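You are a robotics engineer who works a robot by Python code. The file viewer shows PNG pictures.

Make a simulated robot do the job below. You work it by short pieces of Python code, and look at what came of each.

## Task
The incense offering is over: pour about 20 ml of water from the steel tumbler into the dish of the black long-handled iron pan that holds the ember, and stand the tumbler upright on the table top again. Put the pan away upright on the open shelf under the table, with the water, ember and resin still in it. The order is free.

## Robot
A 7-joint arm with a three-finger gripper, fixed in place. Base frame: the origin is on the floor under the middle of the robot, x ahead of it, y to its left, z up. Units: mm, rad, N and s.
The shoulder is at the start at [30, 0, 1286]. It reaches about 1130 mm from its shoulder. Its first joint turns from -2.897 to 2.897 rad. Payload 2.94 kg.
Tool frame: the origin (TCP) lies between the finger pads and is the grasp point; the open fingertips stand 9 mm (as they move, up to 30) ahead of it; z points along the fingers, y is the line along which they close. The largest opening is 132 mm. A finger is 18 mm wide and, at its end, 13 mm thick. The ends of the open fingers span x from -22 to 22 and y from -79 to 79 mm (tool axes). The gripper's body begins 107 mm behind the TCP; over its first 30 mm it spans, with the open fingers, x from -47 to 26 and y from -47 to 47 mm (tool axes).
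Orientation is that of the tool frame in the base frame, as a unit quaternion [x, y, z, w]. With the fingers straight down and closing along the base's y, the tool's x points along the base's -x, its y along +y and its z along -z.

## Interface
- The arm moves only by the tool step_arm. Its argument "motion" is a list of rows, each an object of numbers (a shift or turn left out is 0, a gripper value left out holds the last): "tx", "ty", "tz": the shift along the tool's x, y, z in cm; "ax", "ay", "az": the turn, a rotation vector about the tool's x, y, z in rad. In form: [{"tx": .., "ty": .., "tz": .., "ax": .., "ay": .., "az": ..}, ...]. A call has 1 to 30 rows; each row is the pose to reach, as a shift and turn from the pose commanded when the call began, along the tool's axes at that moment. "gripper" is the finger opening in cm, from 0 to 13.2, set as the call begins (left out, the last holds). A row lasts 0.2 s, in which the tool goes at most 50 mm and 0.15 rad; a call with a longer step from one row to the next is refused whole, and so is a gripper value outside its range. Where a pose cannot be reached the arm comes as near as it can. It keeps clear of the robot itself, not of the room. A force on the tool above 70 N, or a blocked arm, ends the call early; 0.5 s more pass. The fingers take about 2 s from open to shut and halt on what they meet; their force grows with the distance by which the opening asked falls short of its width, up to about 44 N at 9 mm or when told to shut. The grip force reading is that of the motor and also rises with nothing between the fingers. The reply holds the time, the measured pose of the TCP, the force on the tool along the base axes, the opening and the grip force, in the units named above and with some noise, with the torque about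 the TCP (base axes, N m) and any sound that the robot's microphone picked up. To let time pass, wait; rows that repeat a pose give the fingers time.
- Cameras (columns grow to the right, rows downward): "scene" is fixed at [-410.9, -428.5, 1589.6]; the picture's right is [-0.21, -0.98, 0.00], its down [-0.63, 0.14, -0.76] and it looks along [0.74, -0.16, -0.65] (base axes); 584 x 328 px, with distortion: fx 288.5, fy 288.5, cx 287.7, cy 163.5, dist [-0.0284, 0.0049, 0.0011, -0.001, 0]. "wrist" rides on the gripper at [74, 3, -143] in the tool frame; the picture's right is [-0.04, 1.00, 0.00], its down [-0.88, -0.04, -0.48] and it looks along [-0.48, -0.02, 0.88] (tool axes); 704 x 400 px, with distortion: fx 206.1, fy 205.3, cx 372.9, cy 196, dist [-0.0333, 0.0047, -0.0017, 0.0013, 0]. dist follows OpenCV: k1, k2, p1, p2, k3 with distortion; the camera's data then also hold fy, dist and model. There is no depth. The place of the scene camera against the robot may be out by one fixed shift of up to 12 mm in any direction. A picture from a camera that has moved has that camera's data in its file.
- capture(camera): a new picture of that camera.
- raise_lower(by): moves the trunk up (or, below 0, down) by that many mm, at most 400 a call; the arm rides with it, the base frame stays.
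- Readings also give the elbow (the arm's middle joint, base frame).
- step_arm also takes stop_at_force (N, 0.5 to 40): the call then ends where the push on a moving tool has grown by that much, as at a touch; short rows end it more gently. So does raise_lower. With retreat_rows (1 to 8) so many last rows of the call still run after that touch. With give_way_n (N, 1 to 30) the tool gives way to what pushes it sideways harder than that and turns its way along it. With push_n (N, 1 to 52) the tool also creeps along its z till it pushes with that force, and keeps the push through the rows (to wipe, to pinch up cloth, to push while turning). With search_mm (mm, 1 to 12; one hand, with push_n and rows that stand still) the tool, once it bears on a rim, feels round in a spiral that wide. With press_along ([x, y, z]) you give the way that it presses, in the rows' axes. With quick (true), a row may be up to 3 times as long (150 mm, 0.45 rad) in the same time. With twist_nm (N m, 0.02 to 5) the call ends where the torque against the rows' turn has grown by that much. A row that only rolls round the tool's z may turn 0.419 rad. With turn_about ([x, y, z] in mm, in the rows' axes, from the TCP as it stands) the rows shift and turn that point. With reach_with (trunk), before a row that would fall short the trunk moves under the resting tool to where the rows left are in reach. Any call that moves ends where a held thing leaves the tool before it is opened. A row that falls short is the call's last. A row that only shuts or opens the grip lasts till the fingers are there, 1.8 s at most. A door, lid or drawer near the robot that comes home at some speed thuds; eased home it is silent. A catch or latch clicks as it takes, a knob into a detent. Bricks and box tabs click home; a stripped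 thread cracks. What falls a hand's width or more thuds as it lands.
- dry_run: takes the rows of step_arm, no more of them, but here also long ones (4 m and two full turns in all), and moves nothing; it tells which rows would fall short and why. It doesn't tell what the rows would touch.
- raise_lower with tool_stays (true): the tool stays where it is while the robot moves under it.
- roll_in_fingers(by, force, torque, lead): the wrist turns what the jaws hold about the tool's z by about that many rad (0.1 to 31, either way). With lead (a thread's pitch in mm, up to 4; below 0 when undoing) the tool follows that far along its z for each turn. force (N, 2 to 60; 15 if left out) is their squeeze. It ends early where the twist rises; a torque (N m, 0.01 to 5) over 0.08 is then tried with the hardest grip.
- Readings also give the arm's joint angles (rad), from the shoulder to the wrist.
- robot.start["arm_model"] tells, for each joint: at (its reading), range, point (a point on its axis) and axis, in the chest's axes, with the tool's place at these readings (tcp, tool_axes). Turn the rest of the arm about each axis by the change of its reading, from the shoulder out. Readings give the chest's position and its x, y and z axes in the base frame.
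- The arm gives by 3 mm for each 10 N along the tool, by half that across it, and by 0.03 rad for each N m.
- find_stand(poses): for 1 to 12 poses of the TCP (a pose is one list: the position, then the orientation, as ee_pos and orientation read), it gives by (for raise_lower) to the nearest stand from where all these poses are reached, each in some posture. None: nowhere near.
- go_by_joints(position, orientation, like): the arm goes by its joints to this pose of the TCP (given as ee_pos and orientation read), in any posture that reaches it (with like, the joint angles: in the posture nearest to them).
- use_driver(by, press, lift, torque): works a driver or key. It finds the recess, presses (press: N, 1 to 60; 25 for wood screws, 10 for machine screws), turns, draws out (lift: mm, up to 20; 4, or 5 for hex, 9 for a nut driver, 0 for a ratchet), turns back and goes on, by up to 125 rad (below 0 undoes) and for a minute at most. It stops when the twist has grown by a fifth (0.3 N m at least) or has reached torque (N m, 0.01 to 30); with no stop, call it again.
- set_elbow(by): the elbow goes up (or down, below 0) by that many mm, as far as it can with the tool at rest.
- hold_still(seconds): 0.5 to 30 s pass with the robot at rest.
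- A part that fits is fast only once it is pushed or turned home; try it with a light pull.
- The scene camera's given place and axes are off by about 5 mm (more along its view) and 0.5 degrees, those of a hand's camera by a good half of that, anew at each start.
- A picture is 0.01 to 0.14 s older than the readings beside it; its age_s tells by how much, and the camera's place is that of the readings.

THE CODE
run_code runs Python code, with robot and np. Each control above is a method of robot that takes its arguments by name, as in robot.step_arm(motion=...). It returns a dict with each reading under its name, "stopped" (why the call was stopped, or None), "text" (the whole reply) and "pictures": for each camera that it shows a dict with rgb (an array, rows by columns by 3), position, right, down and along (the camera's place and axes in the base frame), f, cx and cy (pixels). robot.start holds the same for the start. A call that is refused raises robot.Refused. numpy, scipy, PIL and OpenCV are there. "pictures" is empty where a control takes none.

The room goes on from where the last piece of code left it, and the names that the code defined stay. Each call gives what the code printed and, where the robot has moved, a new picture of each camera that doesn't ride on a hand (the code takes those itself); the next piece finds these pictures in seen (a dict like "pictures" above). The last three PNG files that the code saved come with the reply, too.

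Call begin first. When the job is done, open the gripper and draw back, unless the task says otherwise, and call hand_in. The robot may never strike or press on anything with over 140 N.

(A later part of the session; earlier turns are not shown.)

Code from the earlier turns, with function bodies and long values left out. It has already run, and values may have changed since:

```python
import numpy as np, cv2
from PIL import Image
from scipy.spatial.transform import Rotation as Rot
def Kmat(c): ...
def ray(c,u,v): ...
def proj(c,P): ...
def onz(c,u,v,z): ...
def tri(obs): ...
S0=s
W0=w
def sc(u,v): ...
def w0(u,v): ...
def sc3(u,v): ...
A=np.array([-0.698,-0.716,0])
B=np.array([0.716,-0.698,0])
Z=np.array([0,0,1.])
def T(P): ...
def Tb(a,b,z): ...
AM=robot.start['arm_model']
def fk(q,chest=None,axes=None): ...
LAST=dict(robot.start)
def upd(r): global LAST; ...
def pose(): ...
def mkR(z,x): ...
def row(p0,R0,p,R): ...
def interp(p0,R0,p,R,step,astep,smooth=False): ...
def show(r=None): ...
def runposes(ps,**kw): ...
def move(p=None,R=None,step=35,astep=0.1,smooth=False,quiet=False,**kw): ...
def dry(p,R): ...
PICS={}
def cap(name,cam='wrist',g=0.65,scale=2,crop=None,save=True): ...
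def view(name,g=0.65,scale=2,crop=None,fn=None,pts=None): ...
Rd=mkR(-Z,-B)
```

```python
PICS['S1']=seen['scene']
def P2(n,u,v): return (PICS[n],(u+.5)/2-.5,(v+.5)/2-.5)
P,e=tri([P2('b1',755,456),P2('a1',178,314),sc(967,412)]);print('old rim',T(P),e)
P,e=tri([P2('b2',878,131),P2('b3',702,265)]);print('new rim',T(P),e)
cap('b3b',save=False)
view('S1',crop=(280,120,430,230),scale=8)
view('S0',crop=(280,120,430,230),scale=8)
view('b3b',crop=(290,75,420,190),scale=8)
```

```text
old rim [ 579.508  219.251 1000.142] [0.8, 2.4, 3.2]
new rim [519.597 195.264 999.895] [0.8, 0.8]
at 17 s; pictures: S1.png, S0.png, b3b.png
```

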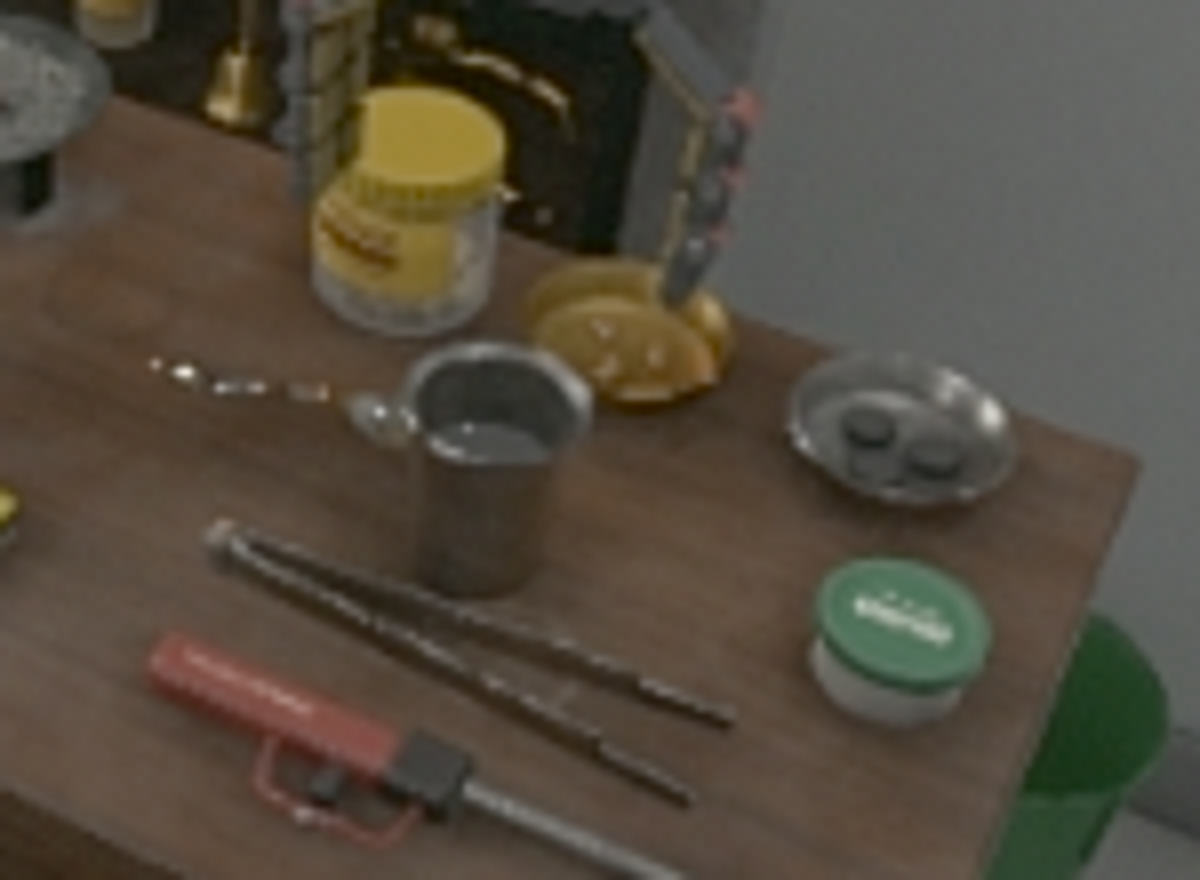

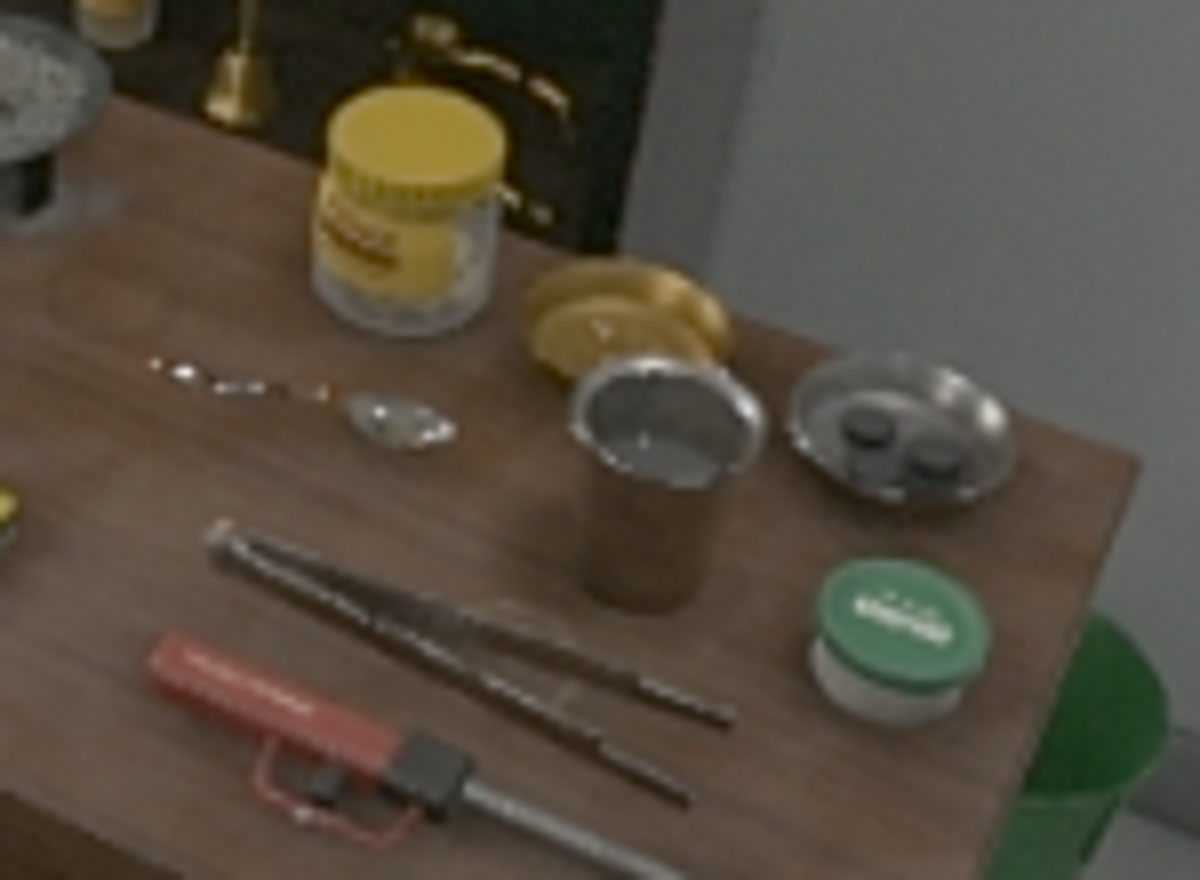

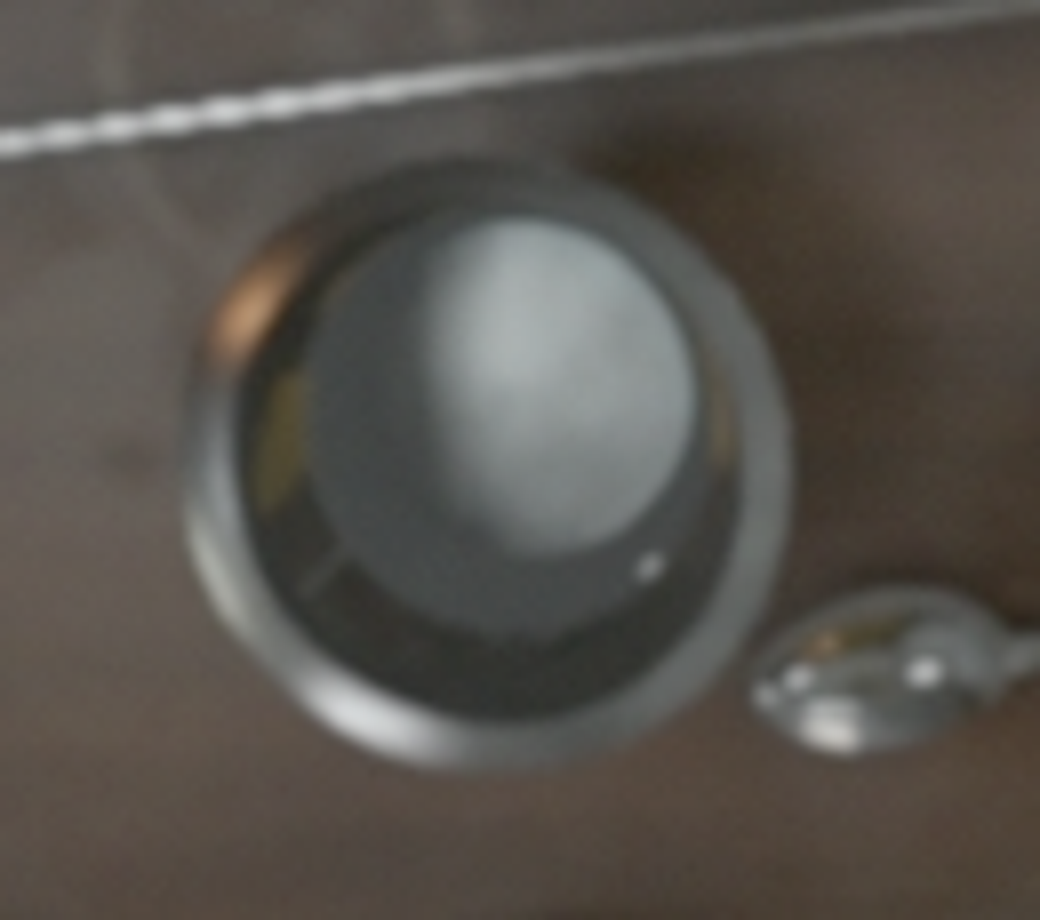

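```python
def autocrop(n,P,half,scale=8,pts=None,g=0.65):
    u,v=proj(PICS[n],P)[0];x0=int(max(0,u-half));y0=int(max(0,v-half))
    cr=(x0,y0,min(x0+2*half,PICS[n]['rgb'].shape[1]),min(y0+2*half,PICS[n]['rgb'].shape[0]));view(n,crop=cr,scale=scale,pts=pts,g=g);CR[n]=(x0,y0,scale);print(n,cr)
CR={'b3b':(290,75,8)}
def PC(n,u,v):
    x0,y0,s=CR[n];return (PICS[n],(u+.5)/s-.5+x0,(v+.5)/s-.5+y0)
def avgcap(name,n=4):
    cs=[robot.capture(camera='wrist')['pictures']['wrist'] for i in range(n)]
    c=dict(cs[-1]);c['rgb']=np.mean([x['rgb'].astype(float) for x in cs],0)
    for k in ('position','right','down','along'): c[k]=np.mean([x[k] for x in cs],0)
    PICS[name]=c;return c
for n,(a,b,z) in dict(c1=(520,268,1045),c2=(520,180,1045),c3=(520,90,1040)).items():
    move(Tb(a,b,z),Rd);upd(robot.hold_still(seconds=0.5));avgcap(n);autocrop(n,Tb(520,195,975),62)
```

```text
t 18.3 T [ 519.7  268.9 1043.7] z [-0.006 -0.    -1.   ] x [-0.001 -1.     0.   ] F [0.5, -0.2, -0.7] M [0.02, 0.0, -0.01] op 132.2 0.1 q [1.292, 1.023, 0.227, 0.721, 0.007, 1.166, -0.52] elb [ 322.  -83. 1442.] stop None
c1 (307, 22, 431, 146)
t 20.0 T [ 519.   179.4 1045.6] z [ 0.003 -0.001 -1.   ] x [ 0.001 -1.     0.001] F [-0.7, 0.3, -0.6] M [0.01, 0.0, -0.01] op 132.2 0.1 q [1.349, 0.737, 0.398, 1.028, -0.002, 0.97, -0.574] elb [ 317. -132. 1516.] stop None
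c2 (311, 114, 435, 238)
t 21.6 T [ 520.7   90.1 1040.5] z [ 0.003 -0.001 -1.   ] x [ 0.001 -1.     0.001] F [0.6, -0.1, -0.5] M [0.04, 0.01, 0.02] op 132.2 0.1 q [1.422, 0.546, 0.51, 1.251, -0.002, 0.829, -0.648] elb [ 316. -181. 1558.] stop None
c3 (314, 177, 438, 301)
at 22 s; pictures: scene, c1.png, c2.png, c3.png
```

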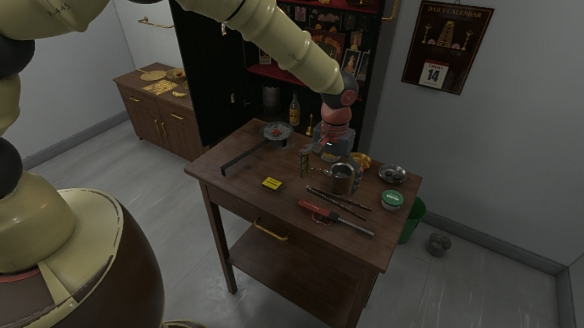

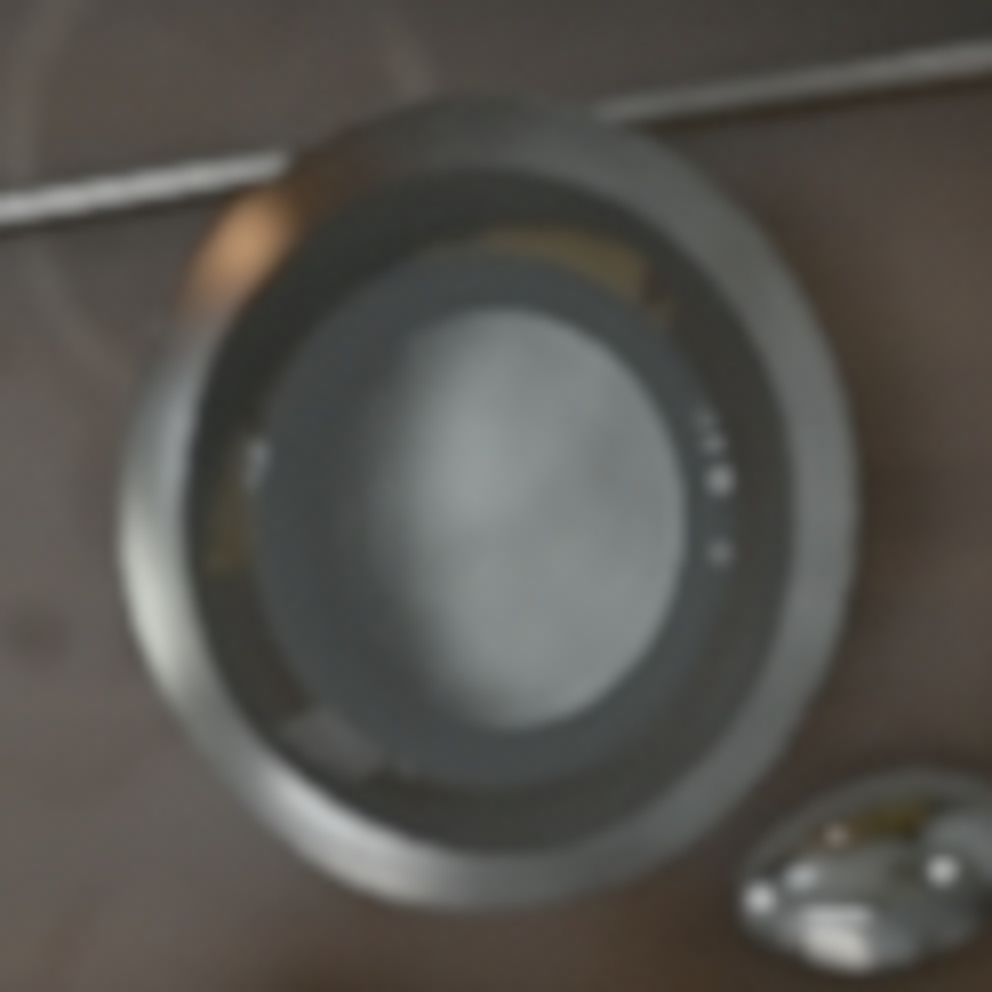

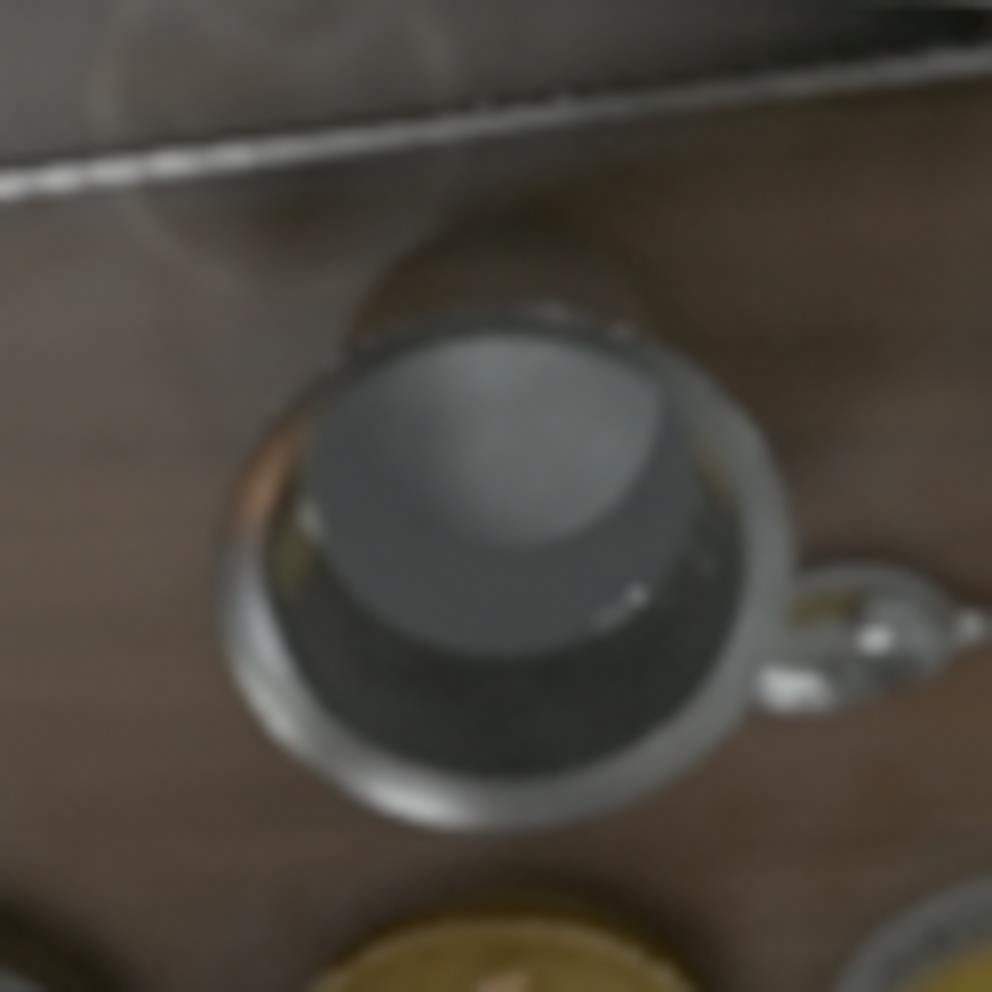

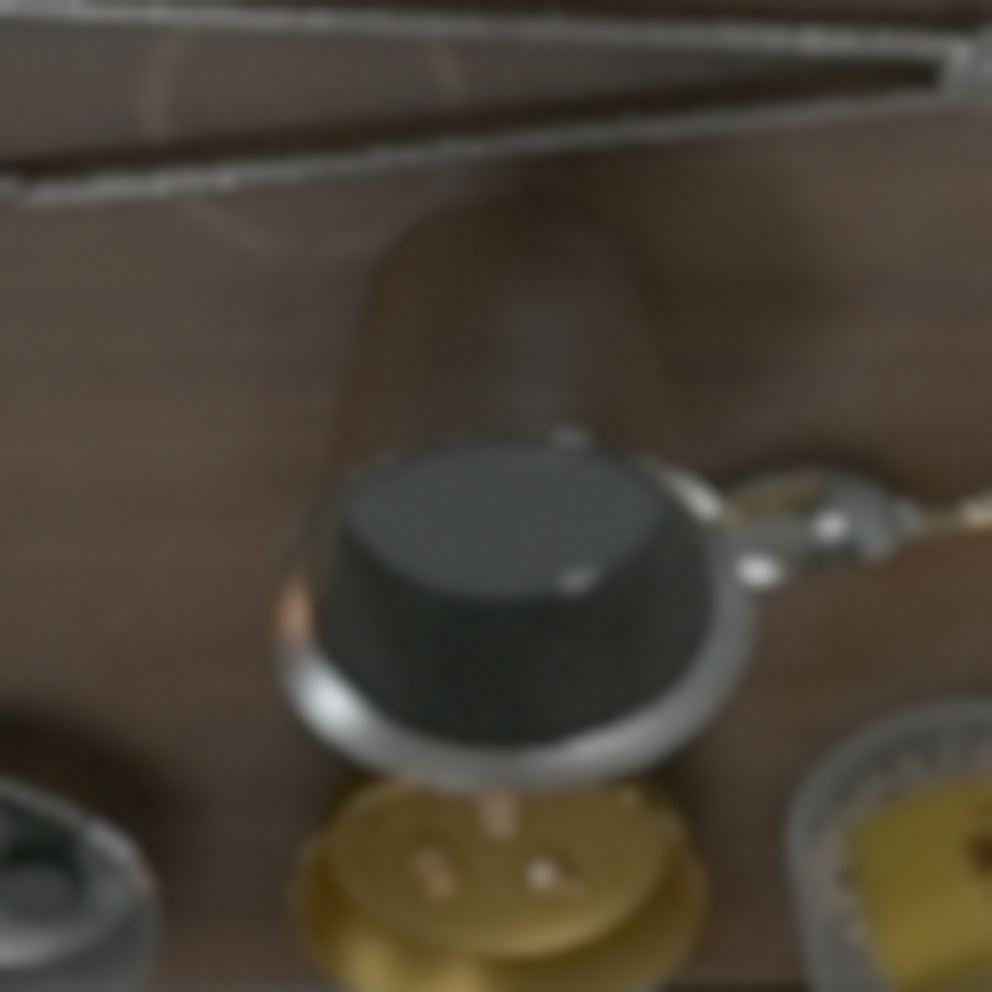

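```python
from scipy.optimize import least_squares
def fitcirc(obs,x0,fixc=None):
    def res(x):
        c=fixc if fixc is not None else x[2:4]
        return [np.linalg.norm(T(onz(*o,x[0]))[:2]-c)-x[1] for o in obs]
    r=least_squares(res,x0 if fixc is None else x0[:2]);return r.x,np.round(r.fun,1)
def L(n,*p): return [PC(n,u,v) for u,v in p]
outer=L('c1',(120,540),(490,92),(860,510),(490,912),(230,780),(750,215),(760,760))+L('c2',(220,600),(797,570),(490,832),(290,760),(700,750),(720,390))+L('c3',(277,630),(757,610),(510,793),(340,740),(680,740))+L('b3b',(185,490),(480,158),(795,470),(500,772),(270,655))
inner=L('c1',(187,520),(480,170),(792,520),(490,853),(270,745),(700,275),(700,760))+L('c2',(266,570),(745,570),(500,779),(330,705),(680,705))+L('c3',(314,610),(714,600),(510,747),(370,700),(660,695))+L('b3b',(237,450),(510,722),(742,480))
water=L('c1',(256,520),(490,250),(490,787),(330,715),(330,315),(650,320))+L('c2',(305,480),(500,657),(703,490),(370,605),(640,600))+L('c3',(500,598),(345,515),(660,510),(400,570),(600,570))+L('b3b',(305,420),(520,638),(370,565))
bott=L('c1',(684,520),(505,308),(510,728),(630,375),(630,670))+L('c2',(660,410),(510,545),(610,505))+L('b3b',(697,400),(540,217),(560,557),(650,510))
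xo,e=fitcirc(outer,[1000,38,520,195]);print('outer',xo,e)
for n,o,x in (('inner',inner,[995,32]),('water',water,[960,30]),('bott',bott,[903,26])):
    print(n,*fitcirc(o,x+[520,195]));print(n,*fitcirc(o,x+[520,195],xo[2:4]))
dish=[P2('a2',*p) for p in [(603,345),(736,224),(868,345),(740,467),(640,260),(830,258),(830,430),(645,430)]]+[P2('a3',*p) for p in [(620,550),(716,487),(813,550),(720,617)]]+[P2('a1',*p) for p in [(657,382),(741,306),(826,380),(742,456)]]+[P2('b1',*p) for p in [(1334,462),(1290,433),(1190,560),(1148,535)]]
print('dish',*fitcirc(dish,[960,60,190,320]))
print('handle end corners',[ (T(P),e) for P,e in (tri([P2('a3',758,96),P2('a4',761,314),w0(570,5)]),tri([P2('a3',800,101),P2('a4',788,316),w0(586,22)]))])
print('ember',[ (T(P),e) for P,e in [tri([P2('a2',752,370),P2('a1',752,392),P2('a3',730,556),P2('b1',1229,498),P2('b2',1365,352)])]])
print('NL',[ (T(P),e) for P,e in [tri([P2('a4',992,221),w0(736,103)])]])
print('NR',[ (T(P),e) for P,e in [tri([P2('b1',451,44),sc(1075,900)])]])
print('match',[ (T(P),e) for P,e in [tri([P2('b1',1213,166),P2('a3',493,183),P2('a1',568,31),P2('a4',576,350)])]])
print('FL',[ (T(P),e) for P,e in [tri([P2('a3',936,577),P2('a4',905,611),P2('b3',1283,472),P2('b1',1308,528)])]])
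print('FR',[ (T(P),e) for P,e in [tri([P2('b1',599,554),P2('a1',252,460),P2('a2',80,467)])]])
```

```text
outer [998.77   36.7   520.111 198.344] [ 1.7  0.1 -0.6  0.4  0.4 -0.6 -2.1 -0.3  0.7 -0.7  1.  -1.9  1.6 -1.5  1.1  0.6 -0.1  0.6 -0.2 -1.3  0.9  1.2 -0.8]
inner [993.733  31.147 520.138 198.574] [ 1.3  0.8 -1.1  0.3  1.  -0.7 -0.7 -0.1  0.4 -0.9 -1.3 -1.  -1.1  0.8  0.8 -0.6  0.6 -0.2  1.4  0.3]
inner [994.009  31.122] [ 1.2  0.5 -1.2  0.5  1.2 -0.9 -0.5 -0.1  0.3 -0.8 -1.2 -0.9 -1.1  0.8  0.8 -0.6  0.6 -0.2  1.5  0.3]
water [961.086  29.214 520.581 198.564] [ 0.4  0.1 -0.2  0.5  1.  -0.9 -0.3 -0.9  0.8 -1.4 -1.   0.7  0.2 -0.   0.2 -0.  -0.6  1.7 -0.3]
water [961.243  29.327] [ 0.7 -0.3 -0.1  0.8  0.9 -1.5  0.1 -0.8  0.2 -1.1 -1.4  0.7  0.5 -0.5  0.5 -0.4 -0.3  1.8  0.1]
bott [924.011  26.329 520.446 199.038] [-1.1  1.2 -0.9 -0.3 -1.2  0.3 -0.9 -0.5  1.  -1.   1.7  1.5]
bott [926.769  25.917] [-1.3  0.7 -0.1 -0.8 -0.8  0.1 -1.  -0.8  1.1 -1.1  2.1  1.8]
dish [969.235  67.264 197.456 312.094] [ 0.1 -0.   0.5  0.2  0.   1.3 -0.4 -1.5 -0.2 -1.1 -0.6  0.6  0.8  0.7  0.1  0.6 -1.3  0.3  0.1 -0.2]
handle end corners [(array([160.555,  48.229, 949.448]), [1.6, 1.3, 2.8]), (array([142.997,  50.05 , 949.674]), [0.9, 1.0, 1.8])]
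ember [(array([189.189, 319.619, 959.384]), [1.1, 1.3, 1.1, 2.3, 1.3])]
NL [(array([  3.463,   3.467, 911.448]), [2.2, 2.2])]
NR [(array([738.755,  -7.298, 912.534]), [1.9, 1.9])]
match [(array([296.653,  73.027, 928.184]), [0.9, 1.2, 1.6, 1.9])]
FL [(array([  4.581, 416.446, 913.156]), [0.3, 1.0, 1.0, 1.8])]
FR [(array([745.471, 406.784, 914.916]), [0.5, 1.2, 0.7])]
at 22 s; pictures: none, as the robot has not moved
```

```python
def onb(c,u,v,b):
    o,d=ray(c,u,v);o=T(o);d=np.array([d@A,d@B,d[2]]);return o+d*(b-o[1])/d[1]
for n,(u,v) in dict(leg_floor=(318,1020)).items(): print(n,T(onz(*sc(u,v),0)))
for b in (20,35,50):
    print('b',b,'shelf L',onb(*sc(300,850),b),'shelf R',onb(*sc(850,1189),b),'apron L',onb(*sc(203,555),b),'apron R',onb(*sc(940,945),b))
print('drawer handle',[(T(P),e) for P,e in (tri([sc(422,672),P2('a4',553,211)]),tri([sc(578,748),P2('a4',425,219)]))])
print('base edge',T(onz(*P2('a4',750,93),50)))
print(LAST['trunk travel left (down, up)'],LAST['chest position'])
view('S0',crop=(170,150,420,328),scale=6,g=0.5)
PICS['S1']=seen['scene'];view('S1',crop=(290,50,390,200),scale=7,g=0.5)
```

```text
leg_floor [74.658 14.701  0.   ]
b 20 shelf L [107.761  20.    370.768] shelf R [670.135  20.    369.55 ] apron L [ 77.164  20.    761.622] apron R [678.349  20.    762.465]
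b 35 shelf L [ 88.43   35.    332.847] shelf R [668.301  35.    331.591] apron L [ 56.881  35.    735.861] apron R [676.77   35.    736.731]
b 50 shelf L [ 69.099  50.    294.926] shelf R [666.467  50.    293.632] apron L [ 36.597  50.    710.1  ] apron R [675.191  50.    710.996]
drawer handle [(array([326.958, -17.706, 832.414]), [3.7, 3.7]), (array([442.625, -15.471, 830.645]), [0.6, 0.6])]
base edge [ 148.597 -201.351   50.   ]
[-357.0, 183.0] [2.0, -6.1, 1292.4]
at 22 s; pictures: S0.png, S1.png
```

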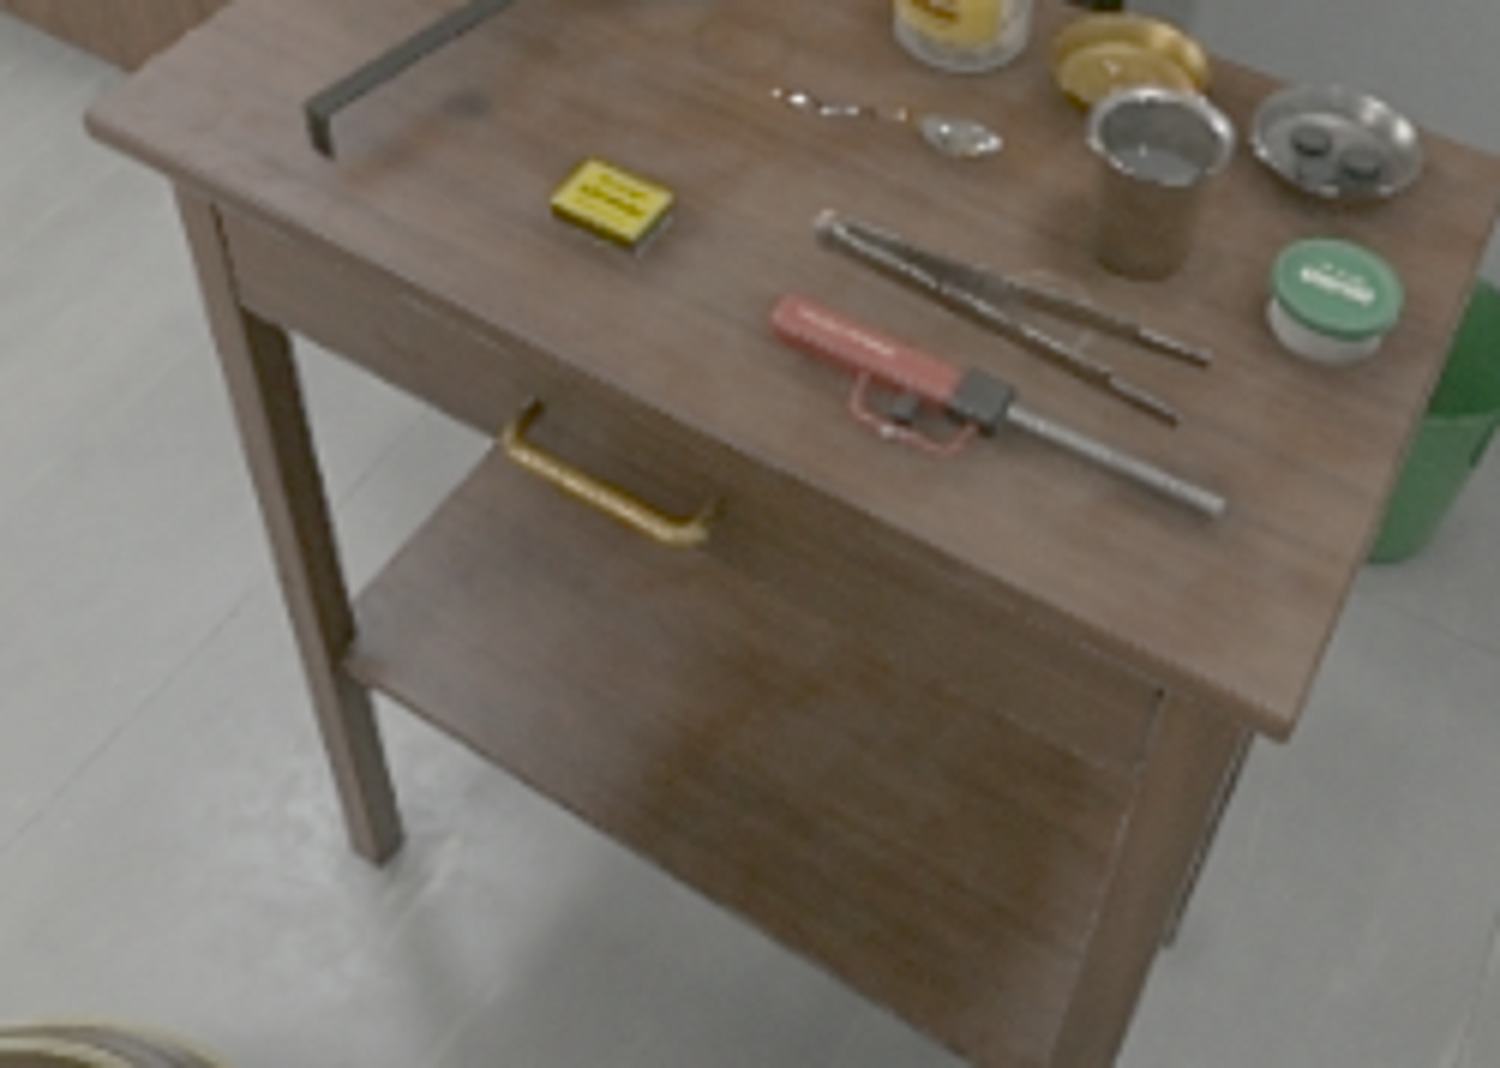

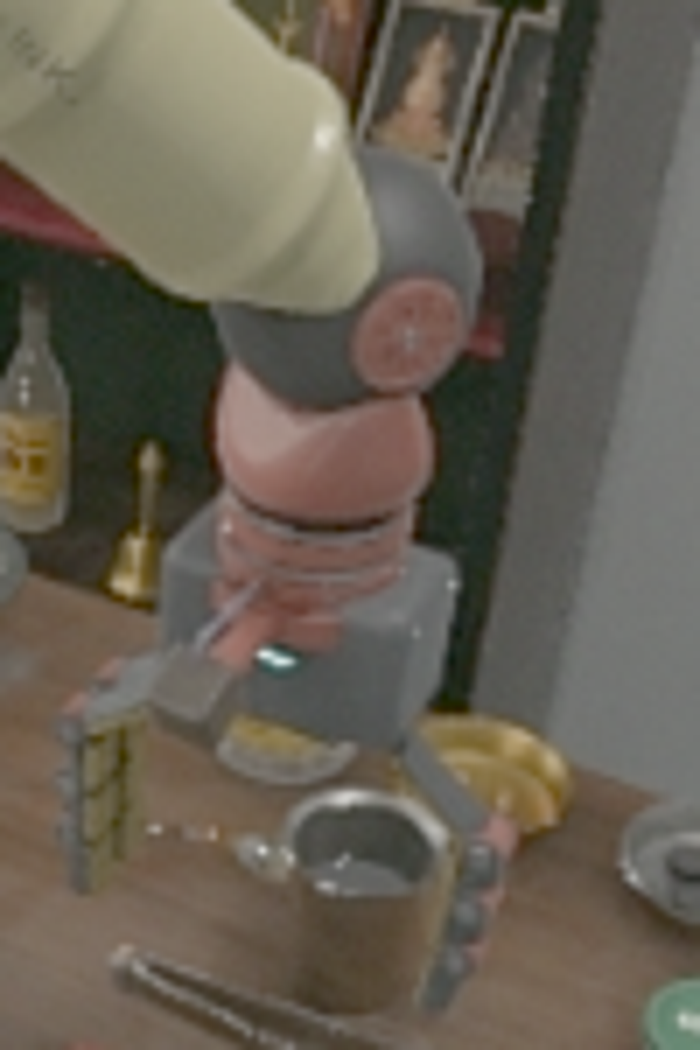

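```python
LIM=np.array(AM['range'])
def D(psi): return np.cos(np.radians(psi))*B+np.sin(np.radians(psi))*A
def Rpan(psi,phi):  # camera low/behind; phi = tilt from vertical
    d=D(psi);f=np.radians(phi);return mkR(d*np.sin(f)-Z*np.cos(f),-d*np.cos(f)-Z*np.sin(f))
def Rcup(psi,phi):  # camera on top/ahead
    d=D(psi);f=np.radians(phi);return mkR(d*np.sin(f)-Z*np.cos(f),d*np.cos(f)+Z*np.sin(f))
def ik(p,R,q0,cz,q3=None):
    ch=np.array([5,-2,cz])
    def res(q):
        P,Rq=fk(q,ch)
        r=[(P[7]-p)/100,Rot.from_matrix(R.T@Rq).as_rotvec(),1e-3*(q-q0)]
        if q3 is not None: r.append([0.02*(q[2]-q3)])
        return np.concatenate(r)
    s=least_squares(res,np.clip(q0,LIM[:,0]+1e-3,LIM[:,1]-1e-3),bounds=(LIM[:,0],LIM[:,1]))
    return s.x,np.linalg.norm(s.fun[:6])
BOX={'top':([0,-5,885],[745,418,914]),'apron':([35,15,750],[712,390,890]),'dh':([315,-25,820],[455,20,842]),'legL':([30,15,0],[80,65,890]),'legR':([668,10,0],[716,60,890]),'shelf':([40,20,330],[710,390,360])}
def bd(P,box):
    lo,hi=map(np.array,box);return np.linalg.norm(np.maximum(np.maximum(lo-P,P-hi),0),axis=-1)
def clear(q,ch,axes=None):
    P,R=fk(q,ch,axes);P=np.array([T(x) for x in P]);out=[]
    for nm,i,j,r in (('l2',1,2,75),('l3',2,3,70),('l4',3,4,65),('fore',4,5,58),('wr',5,6,55)):
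        S=P[i]+np.linspace(0,1,25)[:,None]*(P[j]-P[i])
        for b in BOX: out.append((round(float(bd(S,BOX[b]).min()-r)),nm,b))
    return sorted(out)[:2],P
for phi in (35,45,50):
  for (a,b,psi) in ((500,200,35),(540,190,40),(470,200,20),(560,170,45)):
    for q3 in (0.3,0.9,1.5):
        q,e=ik(Tb(a,b,400),Rpan(psi,phi),np.array([1.3,1.5,q3,0.6,0,-0.4,0]),940,q3)
        c,P=clear(q,[5,-2,940]);print(phi,a,b,psi,q.round(2),round(e,3),c,P[3].round(),P[5].round())
```

```text
35 500 200 35 [ 1.29  1.19  0.3   1.34  0.18 -0.31 -0.1 ] 0.0 [(-65, 'l4', 'top'), (-58, 'fore', 'apron')] [ 332.  -69. 1001.] [412.  74. 620.]
35 500 200 35 [ 1.29  0.94  0.9   0.87  0.31 -0.18 -0.24] 0.0 [(-58, 'fore', 'apron'), (-58, 'fore', 'dh')] [ 307. -111.  976.] [412.  74. 620.]
35 500 200 35 [ 1.29  0.83  1.44  0.21  2.38 -0.08 -2.31] 0.0 [(-33, 'fore', 'apron'), (-27, 'fore', 'dh')] [ 270. -176.  918.] [412.  74. 620.]
35 540 190 40 [ 1.34  1.21  0.3   1.3   0.3  -0.28 -0.18] 0.0 [(-63, 'l4', 'top'), (-58, 'fore', 'apron')] [348. -78. 995.] [441.  72. 620.]
35 540 190 40 [ 1.34  0.96  0.9   0.81  0.55 -0.15 -0.43] 0.0 [(-58, 'fore', 'dh'), (-56, 'fore', 'apron')] [ 322. -119.  968.] [441.  72. 620.]
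35 540 190 40 [ 1.34  0.88  1.47  0.06  2.59 -0.15 -2.49] 0.0 [(-24, 'fore', 'apron'), (-13, 'fore', 'dh')] [ 277. -189.  897.] [441.  72. 620.]
35 470 200 20 [ 1.32  1.18  0.3   1.39 -0.33 -0.35  0.14] 0.0 [(-60, 'l4', 'top'), (-58, 'fore', 'apron')] [ 340.  -75. 1006.] [417.  56. 620.]
35 470 200 20 [ 1.32  0.92  0.9   0.92 -0.5  -0.23  0.33] 0.0 [(-58, 'fore', 'dh'), (-51, 'fore', 'apron')] [ 315. -116.  983.] [417.  56. 620.]
35 470 200 20 [ 1.32  0.78  1.46  0.27 -1.83 -0.11  1.67] 0.0 [(-23, 'fore', 'apron'), (-20, 'fore', 'dh')] [ 275. -182.  928.] [417.  55. 620.]
35 560 170 45 [ 1.36  1.2   0.3   1.31  0.41 -0.29 -0.23] 0.0 [(-58, 'fore', 'apron'), (-58, 'fore', 'dh')] [357. -84. 997.] [451.  61. 620.]
35 560 170 45 [ 1.36  0.95  0.9   0.83  0.7  -0.18 -0.53] 0.0 [(-57, 'fore', 'dh'), (-50, 'fore', 'apron')] [ 330. -124.  970.] [451.  61. 620.]
35 560 170 45 [ 1.36  0.87  1.47  0.09  2.36 -0.17 -2.21] 0.0 [(-18, 'fore', 'apron'), (-9, 'fore', 'dh')] [ 284. -192.  902.] [451.  61. 620.]
45 500 200 35 [ 1.29  1.23  0.3   1.4   0.13 -0.58 -0.04] 0.0 [(-58, 'fore', 'apron'), (-58, 'fore', 'dh')] [330. -66. 985.] [391.  45. 590.]
45 500 200 35 [ 1.29  0.96  0.9   0.94  0.16 -0.45 -0.08] 0.0 [(-56, 'fore', 'dh'), (-48, 'l4', 'dh')] [ 306. -109.  965.] [391.  45. 590.]
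45 500 200 35 [ 1.29  0.82  1.5   0.24  0.34 -0.21 -0.27] 0.0 [(-3, 'fore', 'apron'), (-3, 'fore', 'dh')] [ 263. -184.  911.] [391.  45. 590.]
45 540 190 40 [ 1.33  1.24  0.3   1.36  0.2  -0.55 -0.07] 0.0 [(-58, 'fore', 'dh'), (-54, 'fore', 'apron')] [346. -75. 980.] [418.  45. 590.]
45 540 190 40 [ 1.33  0.98  0.9   0.89  0.26 -0.42 -0.14] 0.0 [(-51, 'fore', 'dh'), (-45, 'l4', 'dh')] [ 319. -117.  959.] [418.  45. 590.]
45 540 190 40 [ 1.33  0.87  1.49  0.15  0.61 -0.18 -0.5 ] 0.0 [(2, 'fore', 'apron'), (5, 'fore', 'dh')] [ 273. -191.  898.] [418.  45. 590.]
45 470 200 20 [ 1.33  1.22  0.3   1.44 -0.25 -0.61  0.06] 0.0 [(-58, 'fore', 'dh'), (-43, 'l4', 'top')] [346. -76. 988.] [405.  22. 590.]
45 470 200 20 [ 1.33  0.95  0.9   0.99 -0.31 -0.49  0.13] 0.0 [(-43, 'fore', 'dh'), (-35, 'l4', 'dh')] [ 320. -118.  971.] [405.  22. 590.]
45 470 200 20 [ 1.33  0.79  1.5   0.32 -0.57 -0.27  0.4 ] 0.0 [(6, 'fore', 'dh'), (9, 'fore', 'apron')] [ 275. -190.  921.] [405.  22. 590.]
45 560 170 45 [ 1.35  1.24  0.3   1.37  0.29 -0.56 -0.1 ] 0.0 [(-58, 'fore', 'dh'), (-47, 'fore', 'apron')] [353. -79. 981.] [426.  36. 590.]
45 560 170 45 [ 1.35  0.98  0.9   0.9   0.37 -0.43 -0.19] 0.0 [(-45, 'fore', 'dh'), (-39, 'l4', 'dh')] [ 326. -121.  960.] [426.  36. 590.]
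45 560 170 45 [ 1.35  0.86  1.49  0.18  0.77 -0.22 -0.61] 0.0 [(7, 'fore', 'apron'), (8, 'fore', 'dh')] [ 278. -194.  902.] [426.  36. 590.]
50 500 200 35 [ 1.28  1.26  0.3   1.42  0.12 -0.71 -0.03] 0.0 [(-58, 'fore', 'dh'), (-58, 'l4', 'dh')] [330. -64. 972.] [382.  32. 572.]
50 500 200 35 [ 1.28  0.99  0.9   0.96  0.14 -0.58 -0.06] 0.0 [(-50, 'l4', 'dh'), (-49, 'fore', 'dh')] [ 305. -109.  955.] [382.  32. 572.]
50 500 200 35 [ 1.28  0.84  1.5   0.26  0.24 -0.34 -0.16] 0.0 [(5, 'l4', 'dh'), (7, 'fore', 'dh')] [ 262. -185.  905.] [382.  32. 572.]
50 540 190 40 [ 1.32  1.27  0.3   1.38  0.18 -0.67 -0.05] 0.0 [(-60, 'l4', 'dh'), (-58, 'fore', 'dh')] [345. -73. 969.] [408.  33. 572.]
50 540 190 40 [ 1.32  1.01  0.9   0.91  0.22 -0.55 -0.1 ] 0.0 [(-44, 'l4', 'dh'), (-43, 'fore', 'dh')] [ 318. -116.  949.] [408.  33. 572.]
50 540 190 40 [ 1.32  0.88  1.5   0.18  0.39 -0.3  -0.29] 0.0 [(11, 'l4', 'dh'), (14, 'fore', 'apron')] [ 271. -192.  893.] [408.  33. 572.]
50 470 200 20 [ 1.34  1.25  0.3   1.46 -0.24 -0.74  0.04] 0.0 [(-58, 'fore', 'dh'), (-57, 'l4', 'dh')] [349. -76. 976.] [400.   7. 572.]
50 470 200 20 [ 1.34  0.98  0.9   1.   -0.28 -0.62  0.09] 0.0 [(-35, 'l4', 'dh'), (-33, 'fore', 'dh')] [ 322. -119.  960.] [400.   7. 572.]
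50 470 200 20 [ 1.34  0.81  1.5   0.34 -0.43 -0.39  0.26] 0.0 [(17, 'fore', 'dh'), (17, 'l4', 'dh')] [ 276. -192.  915.] [400.   7. 572.]
50 560 170 45 [ 1.34  1.26  0.3   1.39  0.27 -0.69 -0.07] 0.0 [(-59, 'l4', 'dh'), (-58, 'fore', 'dh')] [351. -77. 969.] [415.  25. 572.]
50 560 170 45 [ 1.34  1.    0.9   0.92  0.32 -0.56 -0.14] 0.0 [(-39, 'l4', 'dh'), (-38, 'fore', 'dh')] [ 324. -120.  950.] [415.  25. 572.]
50 560 170 45 [ 1.34  0.87  1.5   0.2   0.54 -0.33 -0.38] 0.0 [(15, 'l4', 'dh'), (17, 'fore', 'dh')] [ 276. -194.  896.] [415.  25. 572.]
at 22 s; pictures: none, as the robot has not moved
```

```python
for uv in [(490,900),(470,780),(430,680),(370,610)]:
    o,d=ray(*sc3(*uv));t=-(o[:2]@d[:2])/(d[:2]@d[:2]);P=o+t*d;print(uv,np.linalg.norm(P[:2]).round(),P[2].round())
for phi in (50,55,60):
  for s_ in (110,150):
    for (ae,psi) in ((380,25),(450,25),(500,15),(420,40)):
      p=Tb(ae,55,400)+D(psi)*s_;o=[]
      for q3 in (0.9,1.3,1.6):
        q,e=ik(p,Rpan(psi,phi),np.array([1.3,1.0,q3,0.6,0,-0.4,0]),940,q3)
        c,P=clear(q,[5,-2,940]);o.append(c[0][0])
      print(phi,s_,ae,psi,q.round(2),round(e,3),o,c[0],P[3].round(),P[5].round())
```

```text
(490, 900) 151.0 668.0
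(470, 780) 189.0 876.0
(430, 680) 198.0 1020.0
(370, 610) 184.0 1110.0
50 110 380 25 [ 1.27  0.67  1.6   0.51 -0.09 -0.51  0.04] 0.0 [-30, 1, 29] (29, 'fore', 'dh') [ 251. -196.  943.] [340. -31. 572.]
50 110 450 25 [ 1.39  0.74  1.6   0.33 -0.35 -0.41  0.2 ] 0.0 [-13, 16, 43] (43, 'fore', 'dh') [ 280. -215.  921.] [410. -31. 572.]
50 110 500 15 [ 1.5   0.84  1.59  0.12 -1.01 -0.41  0.66] 0.0 [8, 35, 64] (64, 'fore', 'dh') [ 302. -235.  893.] [475. -37. 572.]
50 110 420 40 [ 1.29  0.71  1.6   0.41  0.32 -0.46 -0.17] 0.0 [-32, -2, 27] (27, 'fore', 'dh') [ 256. -199.  931.] [359. -18. 572.]
50 150 380 25 [ 1.27  0.75  1.6   0.31 -0.11 -0.39  0.06] 0.0 [-43, -12, 19] (19, 'fore', 'dh') [ 250. -196.  919.] [357.   5. 572.]
50 150 450 25 [ 1.38  0.86  1.6   0.09 -0.46 -0.29  0.33] 0.0 [-27, 4, 37] (37, 'l4', 'dh') [ 275. -216.  889.] [427.   5. 572.]
50 150 500 15 [ 1.47  0.95  1.49  0.03 -1.12 -0.36  0.8 ] 0.0 [-10, 21, 45] (45, 'fore', 'apron') [ 303. -219.  873.] [486.   2. 572.]
50 150 420 40 [ 1.31  0.8   1.6   0.2   0.39 -0.35 -0.26] 0.0 [-41, -9, 23] (23, 'l4', 'dh') [ 259. -203.  904.] [384.  13. 572.]
55 110 380 25 [ 1.27  0.71  1.6   0.51 -0.09 -0.63  0.03] 0.0 [-28, 5, 37] (37, 'l4', 'dh') [ 252. -197.  931.] [334. -44. 554.]
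55 110 450 25 [ 1.4   0.78  1.6   0.33 -0.3  -0.54  0.15] 0.0 [-9, 22, 51] (51, 'l4', 'dh') [ 281. -217.  911.] [404. -44. 554.]
55 110 500 15 [ 1.51  0.88  1.59  0.11 -0.87 -0.51  0.51] 0.0 [14, 43, 74] (74, 'l4', 'dh') [ 302. -239.  883.] [472. -51. 554.]
55 110 420 40 [ 1.29  0.74  1.6   0.41  0.28 -0.58 -0.13] 0.0 [-31, 1, 34] (34, 'l4', 'dh') [ 255. -199.  920.] [350. -29. 554.]
55 150 380 25 [ 1.27  0.78  1.6   0.32 -0.09 -0.52  0.04] 0.0 [-40, -7, 28] (28, 'l4', 'dh') [ 250. -197.  909.] [351.  -8. 554.]
55 150 450 25 [ 1.38  0.89  1.6   0.1  -0.36 -0.41  0.23] 0.0 [-22, 10, 45] (45, 'l4', 'dh') [ 275. -218.  881.] [421.  -8. 554.]
55 150 500 15 [ 1.48  0.98  1.5   0.03 -0.93 -0.45  0.61] 0.0 [-4, 29, 55] (55, 'l4', 'dh') [ 304. -223.  863.] [482. -12. 554.]
55 150 420 40 [ 1.3   0.84  1.6   0.2   0.32 -0.47 -0.19] 0.0 [-38, -6, 29] (29, 'l4', 'dh') [ 257. -204.  894.] [375.   2. 554.]
60 110 380 25 [ 1.28  0.76  1.6   0.49 -0.08 -0.75  0.02] 0.0 [-24, 9, 43] (43, 'l4', 'dh') [ 252. -198.  916.] [328. -56. 534.]
60 110 450 25 [ 1.4   0.83  1.6   0.31 -0.28 -0.65  0.12] 0.0 [-4, 27, 59] (59, 'l4', 'dh') [ 281. -219.  897.] [398. -56. 534.]
60 110 500 15 [ 1.52  0.93  1.6   0.08 -0.78 -0.61  0.42] 0.0 [21, 51, 85] (85, 'l4', 'dh') [ 302. -244.  869.] [468. -63. 534.]
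60 110 420 40 [ 1.28  0.79  1.6   0.39  0.26 -0.7  -0.11] 0.0 [-28, 5, 40] (40, 'l4', 'dh') [ 253. -200.  906.] [341. -39. 534.]
60 150 380 25 [ 1.27  0.83  1.6   0.3  -0.09 -0.63  0.04] 0.0 [-35, -1, 36] (36, 'l4', 'dh') [ 249. -199.  895.] [345. -19. 534.]
60 150 450 25 [ 1.39  0.93  1.6   0.08 -0.31 -0.52  0.18] 0.0 [-16, 18, 55] (55, 'l4', 'dh') [ 274. -221.  868.] [415. -19. 534.]
60 150 500 15 [ 1.49  1.03  1.49  0.03 -0.8  -0.55  0.48] 0.0 [5, 40, 65] (65, 'l4', 'dh') [ 305. -226.  852.] [479. -24. 534.]
60 150 420 40 [ 1.3   0.88  1.6   0.18  0.28 -0.58 -0.15] 0.0 [-34, 0, 38] (38, 'l4', 'dh') [ 254. -205.  881.] [367.  -8. 534.]
at 22 s; pictures: none, as the robot has not moved
```

```python
def cl():
    c,P=clear(np.array(LAST['joint angles']),LAST['chest position'],LAST['chest axes']);print('  clear',c,'wrist',P[5].round(),'trunk',LAST['trunk travel left (down, up)'])
move(Tb(560,-60,1080),Rd)
dry(Tb(600,-130,1050),Rpan(40,50))
move(Tb(600,-130,1050),Rpan(40,50));cl()
cap('d0')
```

```text
t 23.6 T [ 560.5  -62.4 1082.5] z [-0.004  0.005 -1.   ] x [-0.009 -1.    -0.005] F [-1.4, -0.5, -0.5] M [0.0, 0.0, 0.0] op 132.2 0.1 q [1.635, 0.307, 0.572, 1.487, 0.007, 0.775, -0.86] elb [ 316. -272. 1616.] stop None
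every row is in reach
t 26.9 T [ 600.5 -128.4 1048.6] z [ 0.487  0.586 -0.648] x [-0.413 -0.499 -0.762] F [-0.2, 0.2, 0.2] M [0.02, 0.01, -0.04] op 132.2 0.0 q [1.918, -0.487, 1.655, 1.363, 2.093, 0.396, -2.435] elb [ 222. -397. 1539.] stop None
  clear [(302, 'wr', 'top'), (333, 'wr', 'apron')] wrist [ 473. -288. 1222.] trunk [-357.0, 183.0]
at 27 s; pictures: scene, d0.png
```

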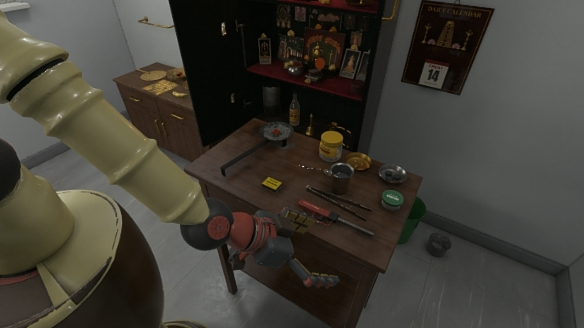

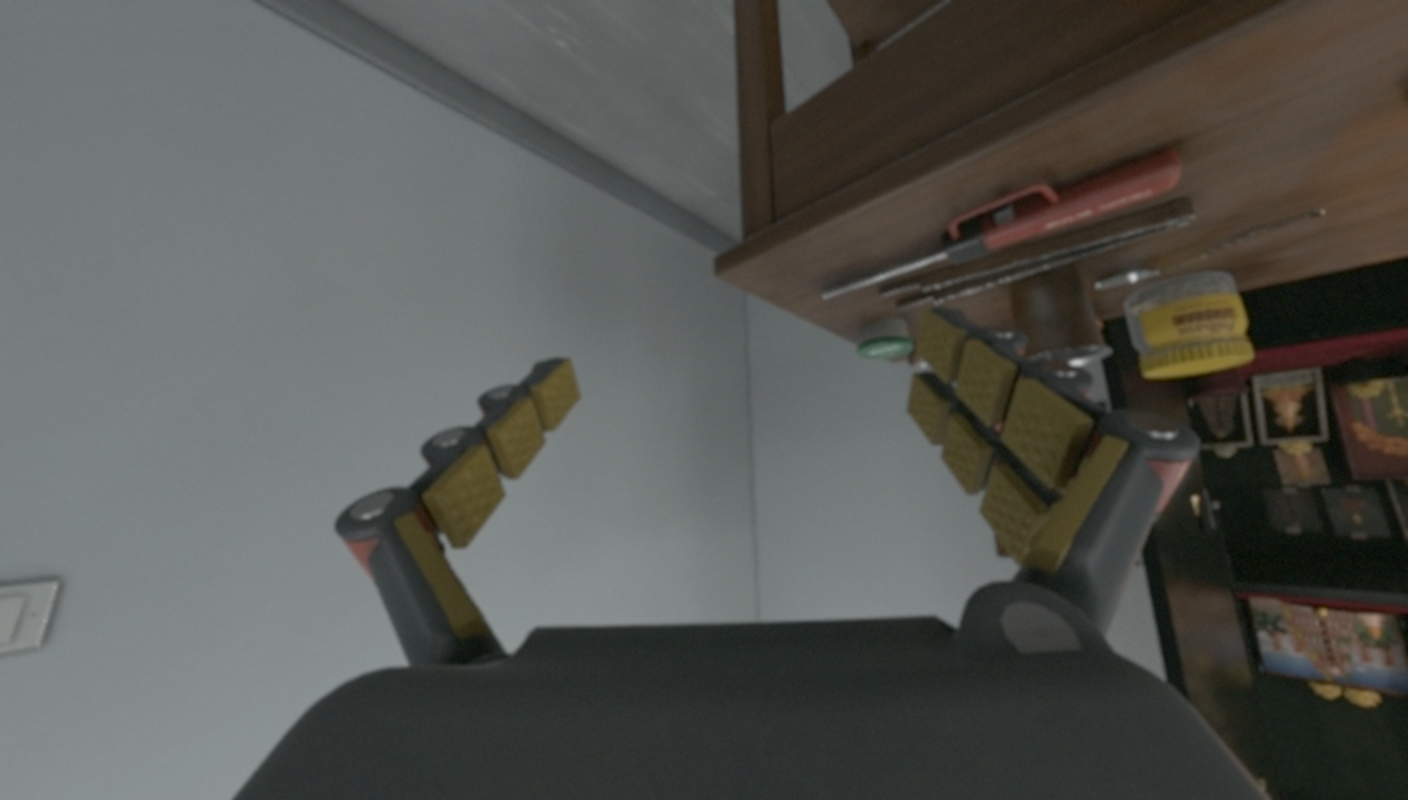

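```python
move(Tb(640,-170,1050),Rpan(30,50));cl()
show(upd(robot.raise_lower(by=-350)));cl()
cap('d1',g=0.5)
move(Tb(640,-150,560),Rpan(15,50));cl()
cap('d2',g=0.5)
```

```text
t 27.8 T [ 640.3 -170.9 1048.8] z [ 0.38   0.664 -0.644] x [-0.32  -0.559 -0.765] F [0.2, -0.5, 0.2] M [0.02, -0.01, 0.01] op 132.2 0.1 q [2.115, -0.218, 1.463, 1.337, 1.749, 0.606, -2.395] elb [ 286. -407. 1551.] stop None
  clear [(345, 'wr', 'top'), (375, 'wr', 'apron')] wrist [ 541. -353. 1221.] trunk [-357.0, 183.0]
t 33.7 T [ 639.5 -169.5  700.4] z [ 0.383  0.663 -0.643] x [-0.323 -0.556 -0.766] F [0.4, -0.7, 0.2] M [-0.02, -0.03, -0.01] op 132.2 0.1 q [2.115, -0.229, 1.511, 1.293, 1.749, 0.602, -2.386] elb [ 287. -407. 1202.] stop None
  clear [(247, 'wr', 'dh'), (250, 'wr', 'top')] wrist [ 541. -352.  874.] trunk [-14.0, 526.0]
t 35.2 T [ 641.8 -148.4  558.9] z [ 0.199  0.742 -0.64 ] x [-0.166 -0.618 -0.769] F [-0.1, 0.6, 0.6] M [0.02, 0.03, -0.01] op 132.2 0.1 q [2.142, 0.281, 1.487, 0.949, 1.649, 0.761, -2.583] elb [ 383. -392. 1092.] stop None
  clear [(262, 'wr', 'legR'), (267, 'wr', 'apron')] wrist [ 592. -353.  731.] trunk [-22.0, 518.0]
at 35 s; pictures: scene, d1.png, d2.png
```

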